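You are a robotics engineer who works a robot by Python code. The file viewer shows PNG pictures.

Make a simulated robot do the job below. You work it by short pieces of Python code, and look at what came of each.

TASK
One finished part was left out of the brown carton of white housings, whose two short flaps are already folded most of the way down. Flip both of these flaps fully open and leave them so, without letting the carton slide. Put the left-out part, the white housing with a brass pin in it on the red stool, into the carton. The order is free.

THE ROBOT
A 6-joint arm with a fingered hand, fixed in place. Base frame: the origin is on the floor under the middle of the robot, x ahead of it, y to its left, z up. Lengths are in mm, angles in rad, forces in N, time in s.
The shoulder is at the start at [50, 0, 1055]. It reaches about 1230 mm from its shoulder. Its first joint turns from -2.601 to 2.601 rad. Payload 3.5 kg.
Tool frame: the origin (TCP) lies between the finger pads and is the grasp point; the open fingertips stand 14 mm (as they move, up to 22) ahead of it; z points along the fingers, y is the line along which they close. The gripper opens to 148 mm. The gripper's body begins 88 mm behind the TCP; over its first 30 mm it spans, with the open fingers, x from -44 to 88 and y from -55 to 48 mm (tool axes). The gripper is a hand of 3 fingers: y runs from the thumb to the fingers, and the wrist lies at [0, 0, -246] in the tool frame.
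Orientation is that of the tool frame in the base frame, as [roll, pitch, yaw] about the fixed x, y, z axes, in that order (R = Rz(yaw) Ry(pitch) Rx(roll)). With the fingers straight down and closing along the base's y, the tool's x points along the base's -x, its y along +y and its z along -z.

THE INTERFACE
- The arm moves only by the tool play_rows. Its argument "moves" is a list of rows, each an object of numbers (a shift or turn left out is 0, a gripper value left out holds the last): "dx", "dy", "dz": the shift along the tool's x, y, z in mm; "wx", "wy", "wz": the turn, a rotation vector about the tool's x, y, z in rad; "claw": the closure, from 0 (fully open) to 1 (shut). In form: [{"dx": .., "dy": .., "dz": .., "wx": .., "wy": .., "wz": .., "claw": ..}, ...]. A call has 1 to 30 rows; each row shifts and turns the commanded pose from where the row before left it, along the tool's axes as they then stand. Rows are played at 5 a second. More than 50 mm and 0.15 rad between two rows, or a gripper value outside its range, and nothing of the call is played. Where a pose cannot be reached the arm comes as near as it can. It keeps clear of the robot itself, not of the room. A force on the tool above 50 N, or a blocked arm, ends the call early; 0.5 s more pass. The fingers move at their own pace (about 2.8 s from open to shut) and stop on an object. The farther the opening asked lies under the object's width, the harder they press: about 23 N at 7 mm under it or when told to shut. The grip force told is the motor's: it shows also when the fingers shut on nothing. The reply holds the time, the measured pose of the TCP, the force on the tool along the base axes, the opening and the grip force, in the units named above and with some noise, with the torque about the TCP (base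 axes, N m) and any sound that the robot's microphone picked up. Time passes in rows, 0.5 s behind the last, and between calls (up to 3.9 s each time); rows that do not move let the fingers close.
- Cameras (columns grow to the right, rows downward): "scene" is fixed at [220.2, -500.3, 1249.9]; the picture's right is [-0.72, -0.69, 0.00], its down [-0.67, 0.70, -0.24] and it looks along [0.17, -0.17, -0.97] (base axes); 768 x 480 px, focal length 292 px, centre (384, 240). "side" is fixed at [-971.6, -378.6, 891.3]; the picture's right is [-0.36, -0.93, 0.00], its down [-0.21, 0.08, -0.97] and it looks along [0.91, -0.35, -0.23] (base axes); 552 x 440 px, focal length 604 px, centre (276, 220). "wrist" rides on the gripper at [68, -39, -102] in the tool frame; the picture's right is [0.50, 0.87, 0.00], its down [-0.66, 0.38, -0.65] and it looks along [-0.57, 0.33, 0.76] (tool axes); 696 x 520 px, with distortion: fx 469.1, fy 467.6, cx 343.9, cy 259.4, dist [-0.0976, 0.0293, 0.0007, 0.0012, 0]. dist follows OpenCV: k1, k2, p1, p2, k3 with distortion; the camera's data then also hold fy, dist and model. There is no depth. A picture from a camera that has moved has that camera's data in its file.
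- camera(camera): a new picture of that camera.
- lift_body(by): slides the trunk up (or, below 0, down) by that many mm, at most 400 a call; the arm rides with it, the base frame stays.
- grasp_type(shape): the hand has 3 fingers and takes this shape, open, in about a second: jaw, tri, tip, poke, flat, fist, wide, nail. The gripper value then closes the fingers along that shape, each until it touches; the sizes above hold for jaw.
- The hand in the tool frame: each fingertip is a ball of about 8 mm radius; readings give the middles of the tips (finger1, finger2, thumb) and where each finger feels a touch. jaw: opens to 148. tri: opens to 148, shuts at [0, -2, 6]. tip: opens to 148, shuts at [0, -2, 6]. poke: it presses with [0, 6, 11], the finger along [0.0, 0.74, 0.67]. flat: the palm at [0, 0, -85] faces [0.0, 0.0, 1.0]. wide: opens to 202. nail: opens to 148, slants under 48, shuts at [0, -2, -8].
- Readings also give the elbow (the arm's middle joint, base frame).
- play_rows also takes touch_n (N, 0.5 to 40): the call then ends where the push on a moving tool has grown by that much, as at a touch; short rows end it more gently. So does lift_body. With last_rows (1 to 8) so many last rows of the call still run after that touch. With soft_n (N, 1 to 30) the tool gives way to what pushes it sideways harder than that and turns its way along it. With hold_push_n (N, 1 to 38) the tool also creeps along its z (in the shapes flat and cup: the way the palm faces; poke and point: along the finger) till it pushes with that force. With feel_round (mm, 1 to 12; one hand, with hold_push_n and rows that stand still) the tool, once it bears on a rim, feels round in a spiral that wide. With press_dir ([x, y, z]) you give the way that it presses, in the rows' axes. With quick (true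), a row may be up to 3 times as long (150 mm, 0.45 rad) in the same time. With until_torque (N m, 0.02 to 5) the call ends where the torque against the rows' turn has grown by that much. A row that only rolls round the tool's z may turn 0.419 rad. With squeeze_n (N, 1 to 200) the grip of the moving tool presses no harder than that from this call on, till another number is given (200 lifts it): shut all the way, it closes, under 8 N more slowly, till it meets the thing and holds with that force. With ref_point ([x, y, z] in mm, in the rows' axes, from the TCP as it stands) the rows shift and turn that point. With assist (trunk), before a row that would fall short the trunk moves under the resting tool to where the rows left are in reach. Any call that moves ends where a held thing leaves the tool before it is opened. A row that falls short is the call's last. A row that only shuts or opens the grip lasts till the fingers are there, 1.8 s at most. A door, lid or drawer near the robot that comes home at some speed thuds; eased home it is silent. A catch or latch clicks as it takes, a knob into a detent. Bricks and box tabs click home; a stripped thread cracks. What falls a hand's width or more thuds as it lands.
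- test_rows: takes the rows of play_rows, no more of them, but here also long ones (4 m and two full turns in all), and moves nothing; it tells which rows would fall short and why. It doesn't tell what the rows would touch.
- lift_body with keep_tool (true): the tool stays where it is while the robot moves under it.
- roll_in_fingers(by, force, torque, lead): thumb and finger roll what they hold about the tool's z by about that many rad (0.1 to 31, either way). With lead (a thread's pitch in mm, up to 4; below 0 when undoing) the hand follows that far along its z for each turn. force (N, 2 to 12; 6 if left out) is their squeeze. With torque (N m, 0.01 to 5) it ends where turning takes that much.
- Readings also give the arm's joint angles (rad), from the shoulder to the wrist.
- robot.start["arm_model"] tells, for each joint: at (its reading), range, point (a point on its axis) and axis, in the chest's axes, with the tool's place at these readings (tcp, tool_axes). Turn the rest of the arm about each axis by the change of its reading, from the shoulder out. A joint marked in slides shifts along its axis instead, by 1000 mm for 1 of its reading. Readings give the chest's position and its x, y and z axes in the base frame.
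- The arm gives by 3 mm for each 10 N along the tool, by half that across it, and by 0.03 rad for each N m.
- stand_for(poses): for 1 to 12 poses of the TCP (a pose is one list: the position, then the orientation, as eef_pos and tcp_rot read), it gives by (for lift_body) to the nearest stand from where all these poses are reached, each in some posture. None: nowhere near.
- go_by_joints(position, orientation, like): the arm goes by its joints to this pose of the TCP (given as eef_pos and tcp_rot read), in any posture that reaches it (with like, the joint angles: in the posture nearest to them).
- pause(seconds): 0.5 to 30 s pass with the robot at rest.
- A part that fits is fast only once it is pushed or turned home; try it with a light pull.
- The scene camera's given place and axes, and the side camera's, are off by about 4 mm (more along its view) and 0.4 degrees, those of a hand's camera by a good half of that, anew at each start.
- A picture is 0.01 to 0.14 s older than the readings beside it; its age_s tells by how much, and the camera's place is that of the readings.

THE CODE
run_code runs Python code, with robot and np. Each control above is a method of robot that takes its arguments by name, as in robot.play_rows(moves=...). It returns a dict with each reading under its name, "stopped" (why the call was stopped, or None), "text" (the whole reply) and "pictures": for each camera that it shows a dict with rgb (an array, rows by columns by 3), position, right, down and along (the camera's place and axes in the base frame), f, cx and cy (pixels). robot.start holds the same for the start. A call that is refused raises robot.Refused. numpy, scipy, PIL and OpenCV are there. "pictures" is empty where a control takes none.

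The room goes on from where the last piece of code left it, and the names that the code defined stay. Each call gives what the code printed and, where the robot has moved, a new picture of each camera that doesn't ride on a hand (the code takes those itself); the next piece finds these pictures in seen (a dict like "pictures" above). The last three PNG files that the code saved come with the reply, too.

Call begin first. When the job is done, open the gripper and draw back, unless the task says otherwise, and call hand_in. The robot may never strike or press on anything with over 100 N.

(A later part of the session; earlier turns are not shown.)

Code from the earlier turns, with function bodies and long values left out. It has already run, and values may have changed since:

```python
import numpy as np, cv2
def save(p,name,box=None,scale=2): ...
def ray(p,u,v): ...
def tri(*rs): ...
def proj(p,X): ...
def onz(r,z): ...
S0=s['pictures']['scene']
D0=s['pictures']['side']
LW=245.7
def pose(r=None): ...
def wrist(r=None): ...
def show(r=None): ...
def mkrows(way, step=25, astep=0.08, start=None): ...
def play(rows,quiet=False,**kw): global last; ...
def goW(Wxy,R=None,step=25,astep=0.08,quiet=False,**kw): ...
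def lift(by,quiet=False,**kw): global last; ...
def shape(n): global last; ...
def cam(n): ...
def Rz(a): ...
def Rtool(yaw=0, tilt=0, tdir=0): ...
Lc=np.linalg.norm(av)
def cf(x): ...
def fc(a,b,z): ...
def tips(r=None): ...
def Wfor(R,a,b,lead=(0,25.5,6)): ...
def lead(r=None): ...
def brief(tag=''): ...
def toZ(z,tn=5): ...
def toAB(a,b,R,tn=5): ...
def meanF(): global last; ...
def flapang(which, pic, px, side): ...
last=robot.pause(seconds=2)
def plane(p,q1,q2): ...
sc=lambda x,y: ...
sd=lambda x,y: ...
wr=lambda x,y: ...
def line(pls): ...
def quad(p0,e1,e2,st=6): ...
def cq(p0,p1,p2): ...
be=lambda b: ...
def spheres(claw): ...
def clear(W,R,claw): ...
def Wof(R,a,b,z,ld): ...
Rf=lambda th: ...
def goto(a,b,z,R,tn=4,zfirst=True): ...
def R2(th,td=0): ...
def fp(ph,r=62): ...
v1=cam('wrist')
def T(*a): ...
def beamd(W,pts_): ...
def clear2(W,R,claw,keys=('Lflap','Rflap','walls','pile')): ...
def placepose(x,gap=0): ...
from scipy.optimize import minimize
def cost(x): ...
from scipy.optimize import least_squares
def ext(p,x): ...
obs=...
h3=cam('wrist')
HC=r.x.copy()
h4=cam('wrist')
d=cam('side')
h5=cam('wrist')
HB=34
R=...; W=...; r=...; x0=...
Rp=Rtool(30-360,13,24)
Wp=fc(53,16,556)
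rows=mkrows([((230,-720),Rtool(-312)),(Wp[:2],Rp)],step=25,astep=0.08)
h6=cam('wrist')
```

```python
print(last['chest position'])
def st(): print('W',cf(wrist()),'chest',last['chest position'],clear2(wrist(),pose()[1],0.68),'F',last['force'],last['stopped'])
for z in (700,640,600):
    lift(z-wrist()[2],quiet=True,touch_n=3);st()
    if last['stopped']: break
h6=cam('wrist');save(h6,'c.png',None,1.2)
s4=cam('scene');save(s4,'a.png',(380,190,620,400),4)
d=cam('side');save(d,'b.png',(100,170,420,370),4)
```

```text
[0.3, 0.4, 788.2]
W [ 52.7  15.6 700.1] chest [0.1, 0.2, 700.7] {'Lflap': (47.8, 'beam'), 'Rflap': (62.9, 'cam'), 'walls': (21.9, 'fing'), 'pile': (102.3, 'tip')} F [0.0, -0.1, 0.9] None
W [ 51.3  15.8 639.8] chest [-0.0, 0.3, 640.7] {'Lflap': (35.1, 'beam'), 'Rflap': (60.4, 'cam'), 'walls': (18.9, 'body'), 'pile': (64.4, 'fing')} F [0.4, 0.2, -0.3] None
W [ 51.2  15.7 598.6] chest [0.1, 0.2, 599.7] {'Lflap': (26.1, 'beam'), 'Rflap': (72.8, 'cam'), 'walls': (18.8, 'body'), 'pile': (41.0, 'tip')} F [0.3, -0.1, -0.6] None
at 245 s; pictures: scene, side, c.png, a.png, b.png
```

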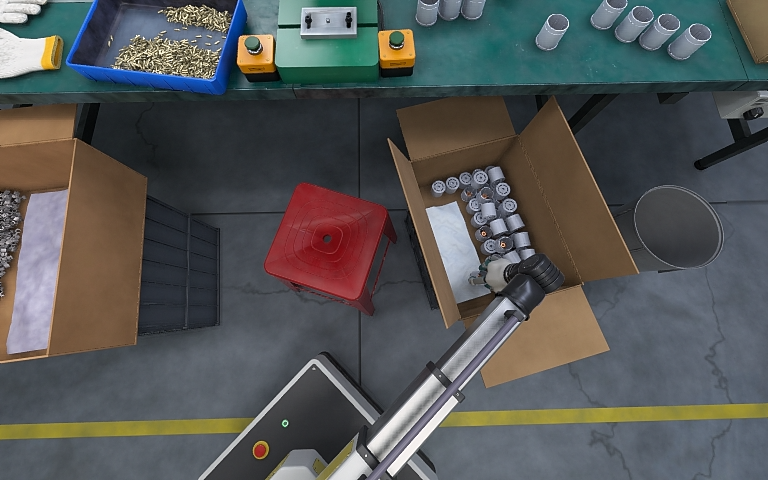

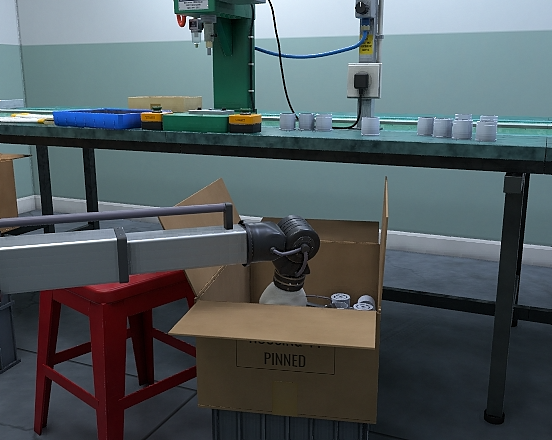

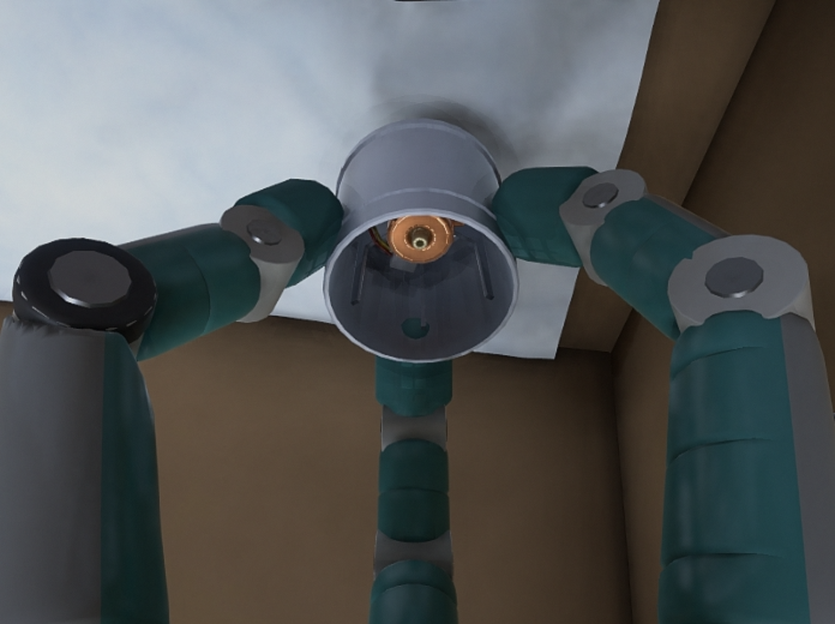

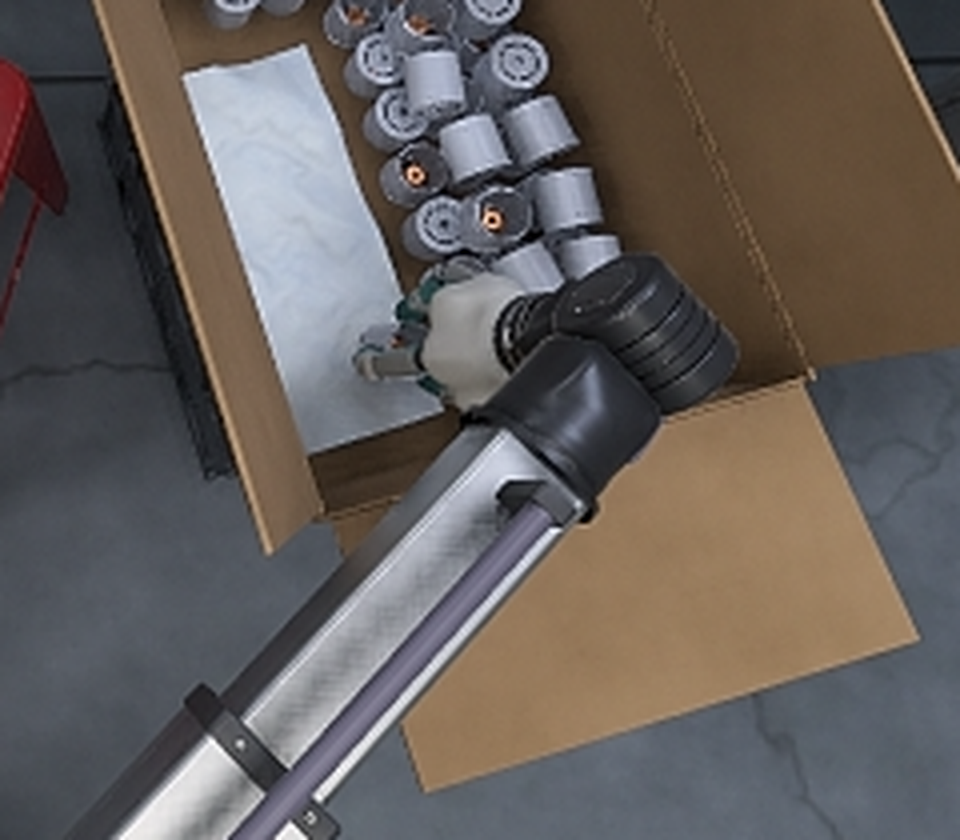

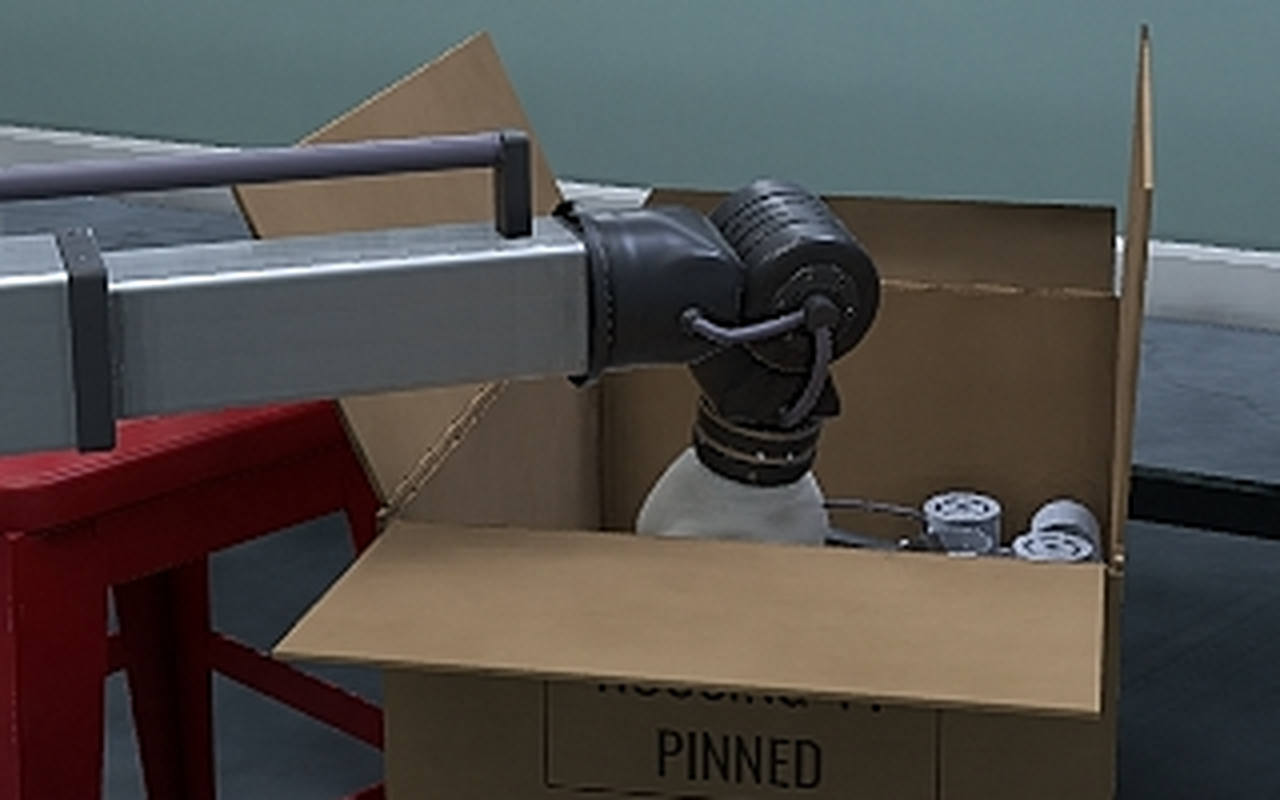

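```python
print('paper corner',T(ray(h6,555/1.2,359/1.2),ray(v1,1029/2,57/2)),'floor corner',T(ray(h6,612/1.2,352/1.2),ray(v1,1031/2,5/2)))
def mf():
    global last
    last=robot.pause(seconds=0.7);print('   ',[l for l in last['text'].split('\n') if 'touch' in l or 'mean' in l or 'sound' in l]);return last['mean force']
lift(572-wrist()[2],quiet=True,touch_n=2.5);st();mf()
for z in (565,560,556,552):
    if last['stopped']: break
    lift(z-last['chest position'][2],quiet=True,touch_n=2);st();sp=last['stopped']
    f=mf()
    if sp or f[2]>0.8: break
h7=cam('wrist');save(h7,'c.png',None,1.2)
s4=cam('scene');save(s4,'a.png',(380,190,620,400),4)
d=cam('side');save(d,'b.png',(100,170,420,370),4)
```

```text
paper corner (array([  25.4, -156.4,  290.2]), [1.8, 1.8]) floor corner (array([  -1.5, -158.5,  281.1]), [3.2, 3.2])
W [ 52.3  16.  573.1] chest [-0.5, 0.1, 573.5] {'Lflap': (20.0, 'beam'), 'Rflap': (87.4, 'cam'), 'walls': (19.8, 'body'), 'pile': (24.9, 'fing')} F [-1.0, 0.4, -0.9] None
    ['mean force: [0.17, 0.15, -0.24]', 'touch: [[20.5, 12.1, 6.2], [-14.3, 11.3, 6.0], [0.9, -20.1, 4.9]]']
W [ 51.8  16.9 564.8] chest [-1.2, -0.4, 564.5] {'Lflap': (19.0, 'beam'), 'Rflap': (92.4, 'cam'), 'walls': (17.8, 'fore'), 'pile': (20.7, 'fing')} F [0.4, -0.2, -0.7] None
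    ['mean force: [0.11, -0.44, -0.24]', 'touch: [[21.1, 12.3, 6.0], [-14.9, 11.2, 6.5], [2.1, -19.8, 5.1]]']
W [ 51.8  16.  559.6] chest [1.1, 0.4, 559.7] {'Lflap': (17.5, 'beam'), 'Rflap': (96.7, 'cam'), 'walls': (16.1, 'fore'), 'pile': (18.4, 'cam')} F [0.1, 0.4, -0.3] None
    ['mean force: [0.01, 0.1, 0.13]', 'touch: [[20.5, 11.5, 5.8], [-15.2, 11.3, 6.2], [0.2, -20.1, 5.2]]']
W [ 51.9  16.1 558.3] chest [-0.9, 1.1, 557.7] {'Lflap': (17.3, 'beam'), 'Rflap': (97.3, 'cam'), 'walls': (15.8, 'fore'), 'pile': (17.2, 'cam')} F [0.6, 0.5, 2.9] the force on the tool changed by as much as was asked; the commanded pose is now the measured one
    ['mean force: [-0.26, -0.7, 1.7]', 'touch: [[20.2, 12.3, 4.3], [-15.6, 11.0, 6.4], [0.1, -20.6, 4.8]]']
at 253 s; pictures: scene, side, c.png, a.png, b.png
```

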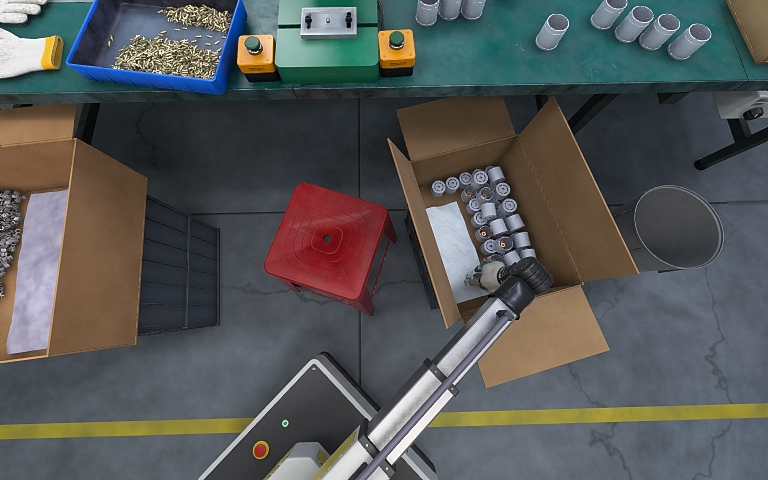

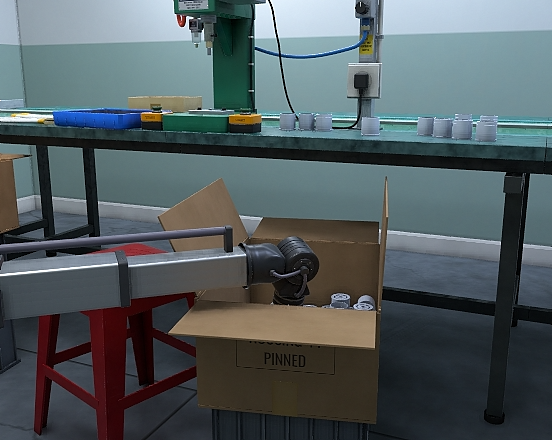

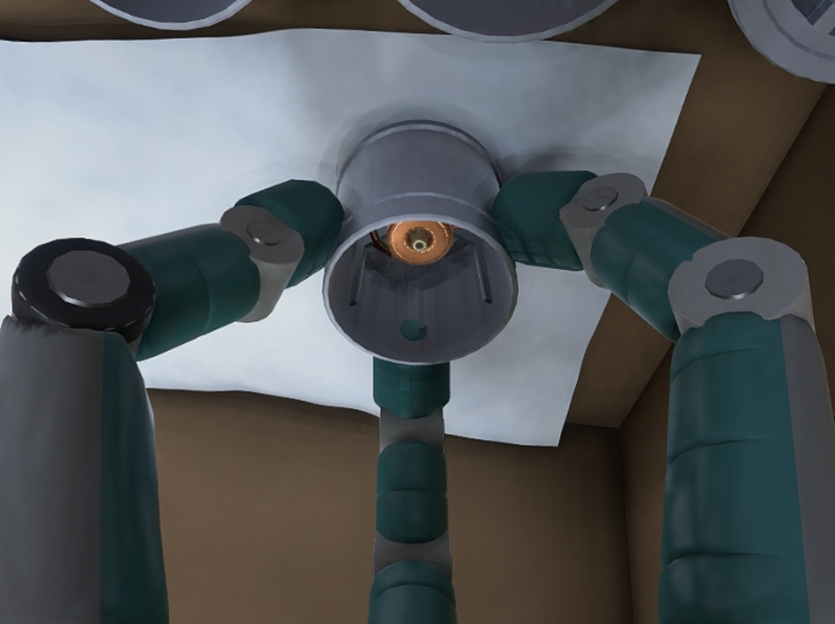

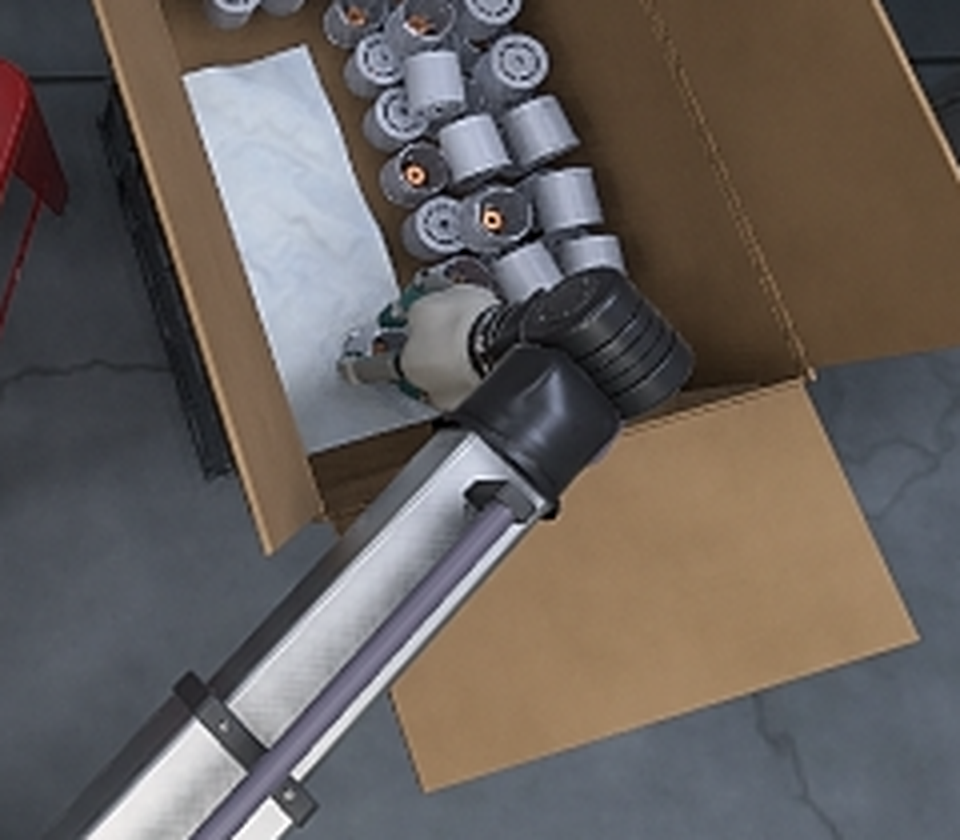

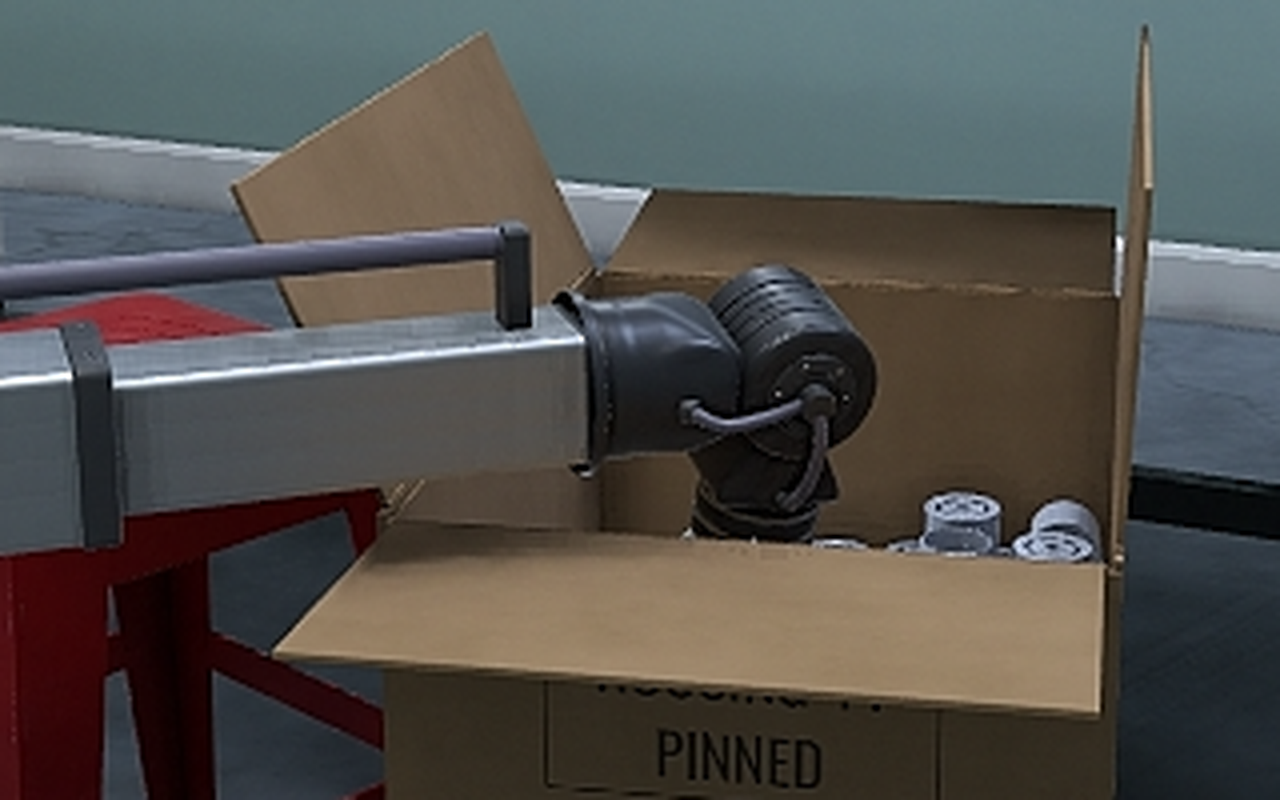

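```python
print(clear2(wrist(),pose()[1],0.53))
play([{'claw':0.68},{},{'claw':0.62},{},{'claw':0.53},{},{}])
h8=cam('wrist');save(h8,'a.png',None,1.2)
lift(25,quiet=True,touch_n=2.5);st();print([l for l in last['text'].split('\n') if 'touch' in l or 'sound' in l])
if not last['stopped']:
    lift(45,quiet=True,touch_n=2.5);st()
h9=cam('wrist');save(h9,'c.png',None,1.2)
```

```text
{'Lflap': (17.6, 'beam'), 'Rflap': (97.4, 'cam'), 'walls': (14.6, 'fing'), 'pile': (15.1, 'fing')}
t 256.5 stop None pos [71.1, -778.6, 319.1] rot [-3.118, 0.231, -2.619] W [  19.5 -801.6  558.2] F [-0.1, 0.5, 0.2] T [-0.02, 0.0, -0.01] grip 69.8 0.1 q [1.607, 0.0, 0.173, 0.188, 0.209, -1.672, 2.594]
    ['mean force: [-0.13, -0.02, 0.28]', "joints allow a turn about the tool's z of: [0.349, -5.585]"]
W [ 52.8  16.6 583.5] chest [0.5, -0.9, 582.9] {'Lflap': (22.2, 'beam'), 'Rflap': (80.4, 'cam'), 'walls': (20.5, 'body'), 'pile': (30.7, 'fing')} F [0.0, -0.4, -0.2] None
[]
W [ 52.4  16.4 629.1] chest [-0.5, 0.5, 628.6] {'Lflap': (32.3, 'beam'), 'Rflap': (61.3, 'cam'), 'walls': (20.0, 'body'), 'pile': (59.0, 'fing')} F [-0.3, 0.4, 0.0] None
at 262 s; pictures: scene, side, a.png, c.png
```

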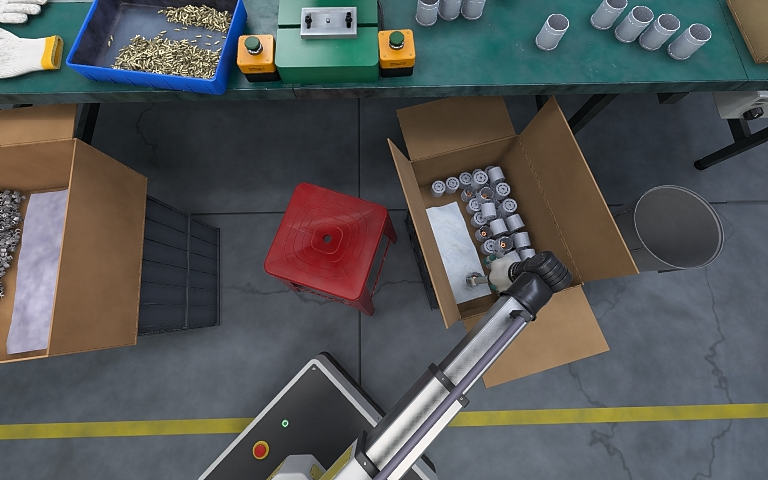

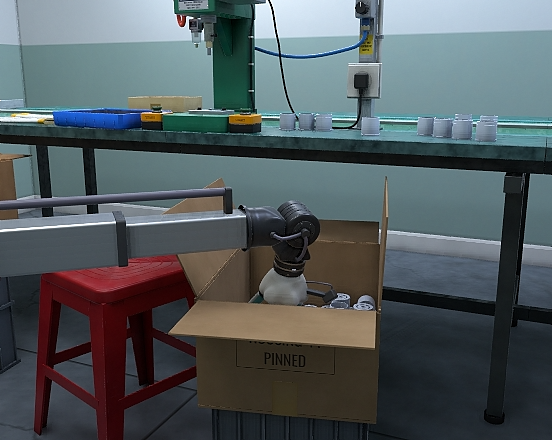

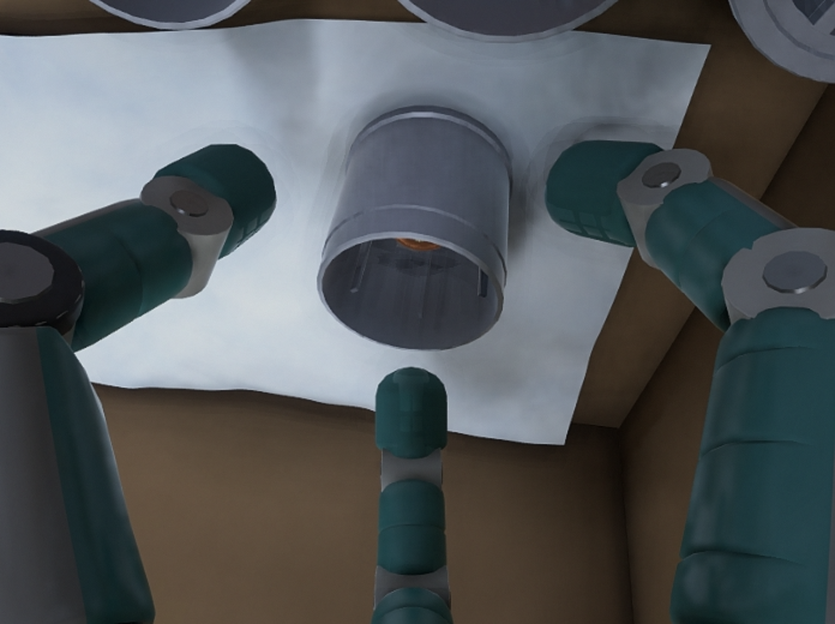

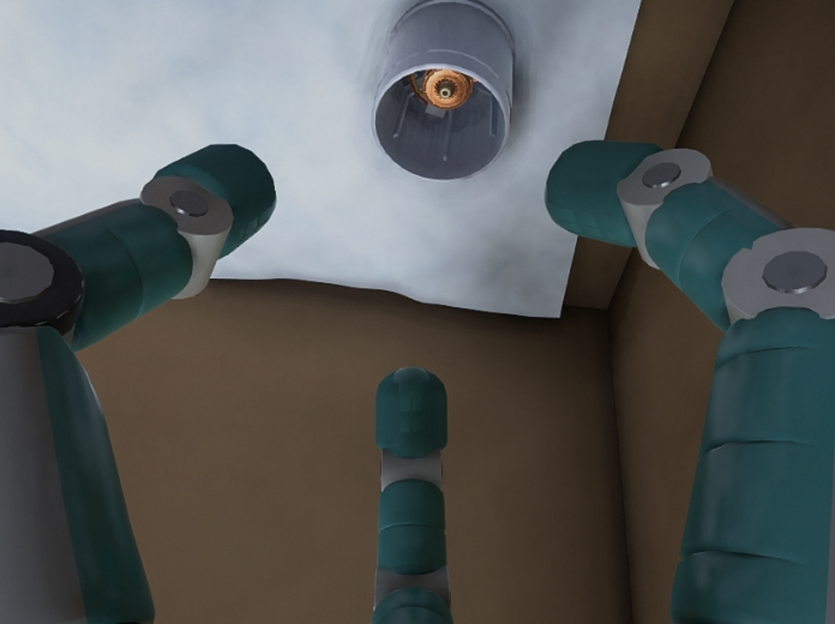

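```python
lift(140,quiet=True,touch_n=3);st()
if not last['stopped']:
    lift(230,quiet=True)
    play([{'claw':0.0}],squeeze_n=200,quiet=True)
    goW((330,-400),Rtool(-290),step=30,astep=0.08)
    last=robot.pause(seconds=4);show()
sE=cam('scene');dE=cam('side')
save(np.concatenate([S0['rgb'][70:400,370:660],sE['rgb'][70:400,370:660]],1),'a.png',None,2.5)
save(np.concatenate([D0['rgb'][160:440,130:420],dE['rgb'][160:440,130:420]],1),'b.png',None,2.5)
g=lambda p,b:np.float32(cv2.cvtColor(p['rgb'][b[1]:b[3],b[0]:b[2]],cv2.COLOR_RGB2GRAY))
print('carton shift px (side, lower front)',cv2.phaseCorrelate(g(D0,(190,352,390,430)),g(dE,(190,352,390,430))))
print('stool shift px',cv2.phaseCorrelate(g(D0,(30,285,170,430)),g(dE,(30,285,170,430))))
```

```text
W [ 52.   16.  768.6] chest [-0.4, -0.5, 767.5] {'Lflap': (92.4, 'beam'), 'Rflap': (65.8, 'cam'), 'walls': (43.9, 'fing'), 'pile': (158.5, 'tip')} F [1.1, -0.1, 0.4] None
t 279.7 stop None pos [328.3, -400.4, 754.1] rot [3.139, -0.003, -1.92] W [ 329.2 -399.9  999.8] F [-0.3, -0.5, 0.4] T [0.0, 0.01, 0.01] grip 147.6 0.0 q [0.96, 0.0, 0.017, 0.03, -0.005, -1.573, 2.531]
    ["joints allow a turn about the tool's z of: [0.349, -5.411]"]
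t 283.7 stop None pos [328.4, -399.9, 753.4] rot [3.141, -0.001, -1.922] W [ 328.6 -399.7  999.1] F [0.4, -0.3, -0.3] T [-0.03, -0.01, 0.02] grip 147.6 0.0 q [0.962, 0.0, 0.017, 0.03, -0.002, -1.573, 2.529]
    ['mean force: [-0.07, -0.16, -0.14]']
carton shift px (side, lower front) ((0.017030068490996086, 0.060732852099462775), 0.8820041602849961)
stool shift px ((-0.0185237780602705, 0.021716901835659996), 0.9919141449751677)
at 284 s; pictures: scene, side, a.png, b.png
```

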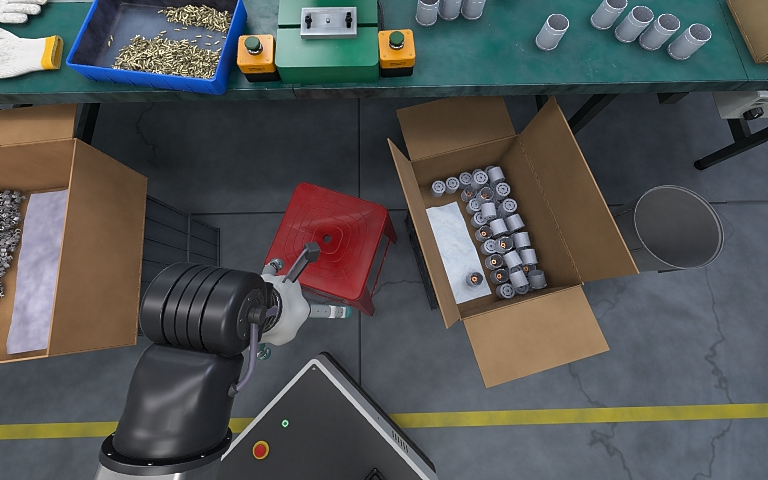

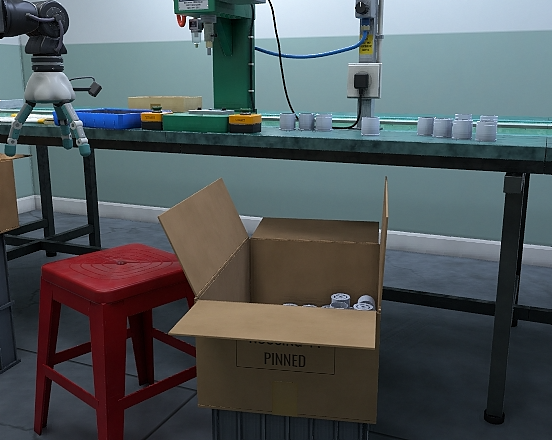

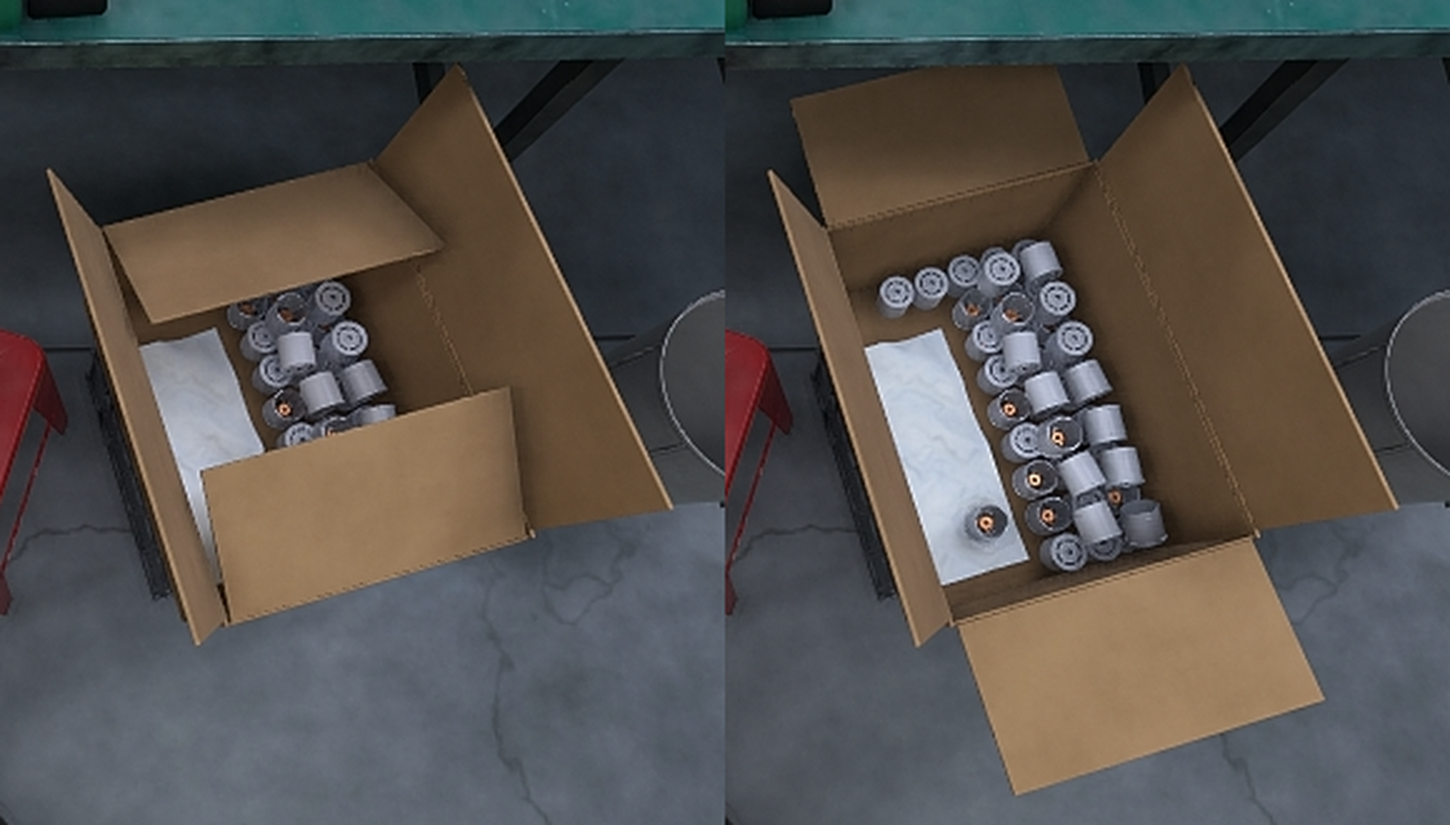

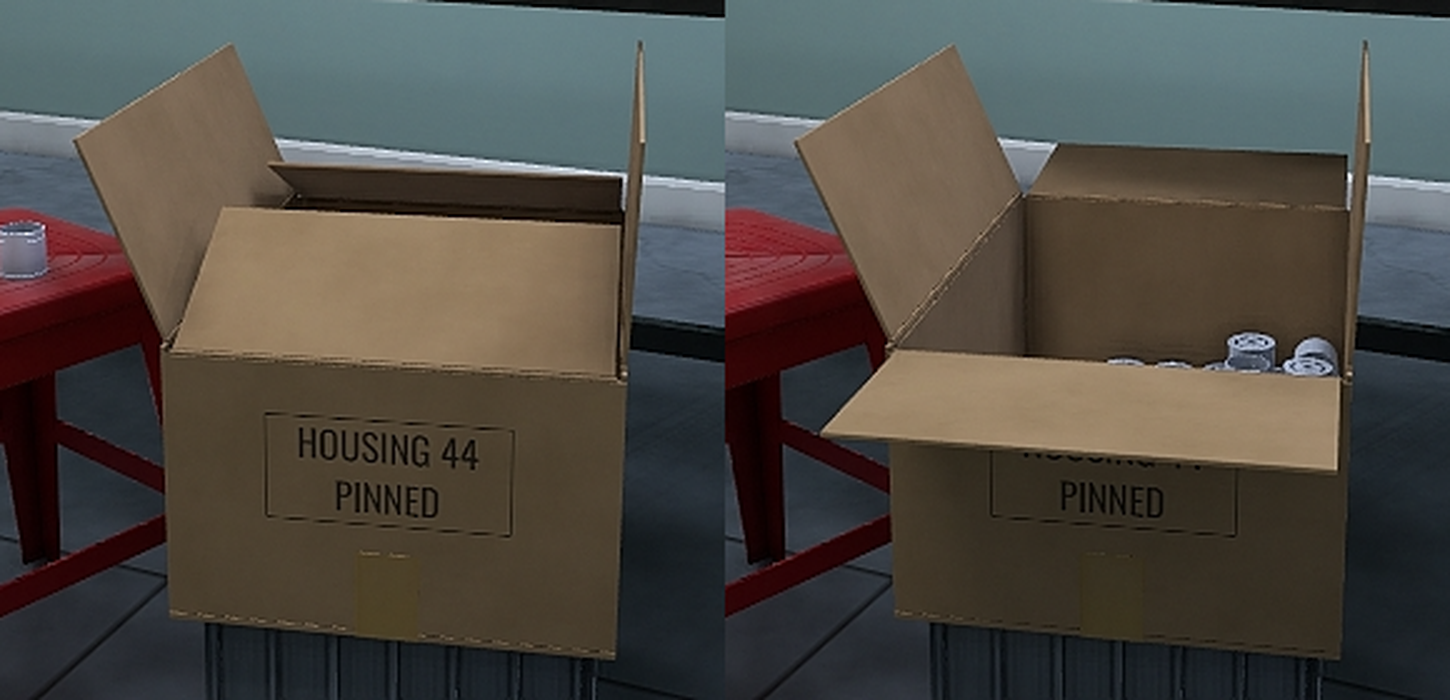

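```python
x,e=T(ray(sE,396.4,110.4),ray(dE,263.2,217.6));print('far',x,e,np.degrees(np.arctan2(x[2]-497,-(x[0]-Lc)))%360)
x,e=T(ray(sE,370+(1017-725)/2.5,70+795/2.5),ray(dE,130+(821-725)/2.5,160+434/2.5));print('near',x,e,np.degrees(np.arctan2(x[2]-496,x[0]))%360)
```

```text
far [ 611.  -160.7  514.1] [1.5, 1.5] 174.03562618246764
near [-163.3 -158.8  498.3] [2.1, 2.1] 179.2081376051075
at 284 s; pictures: none, as the robot has not moved
```

Request:
hand_in()

```text
Handed in.
```

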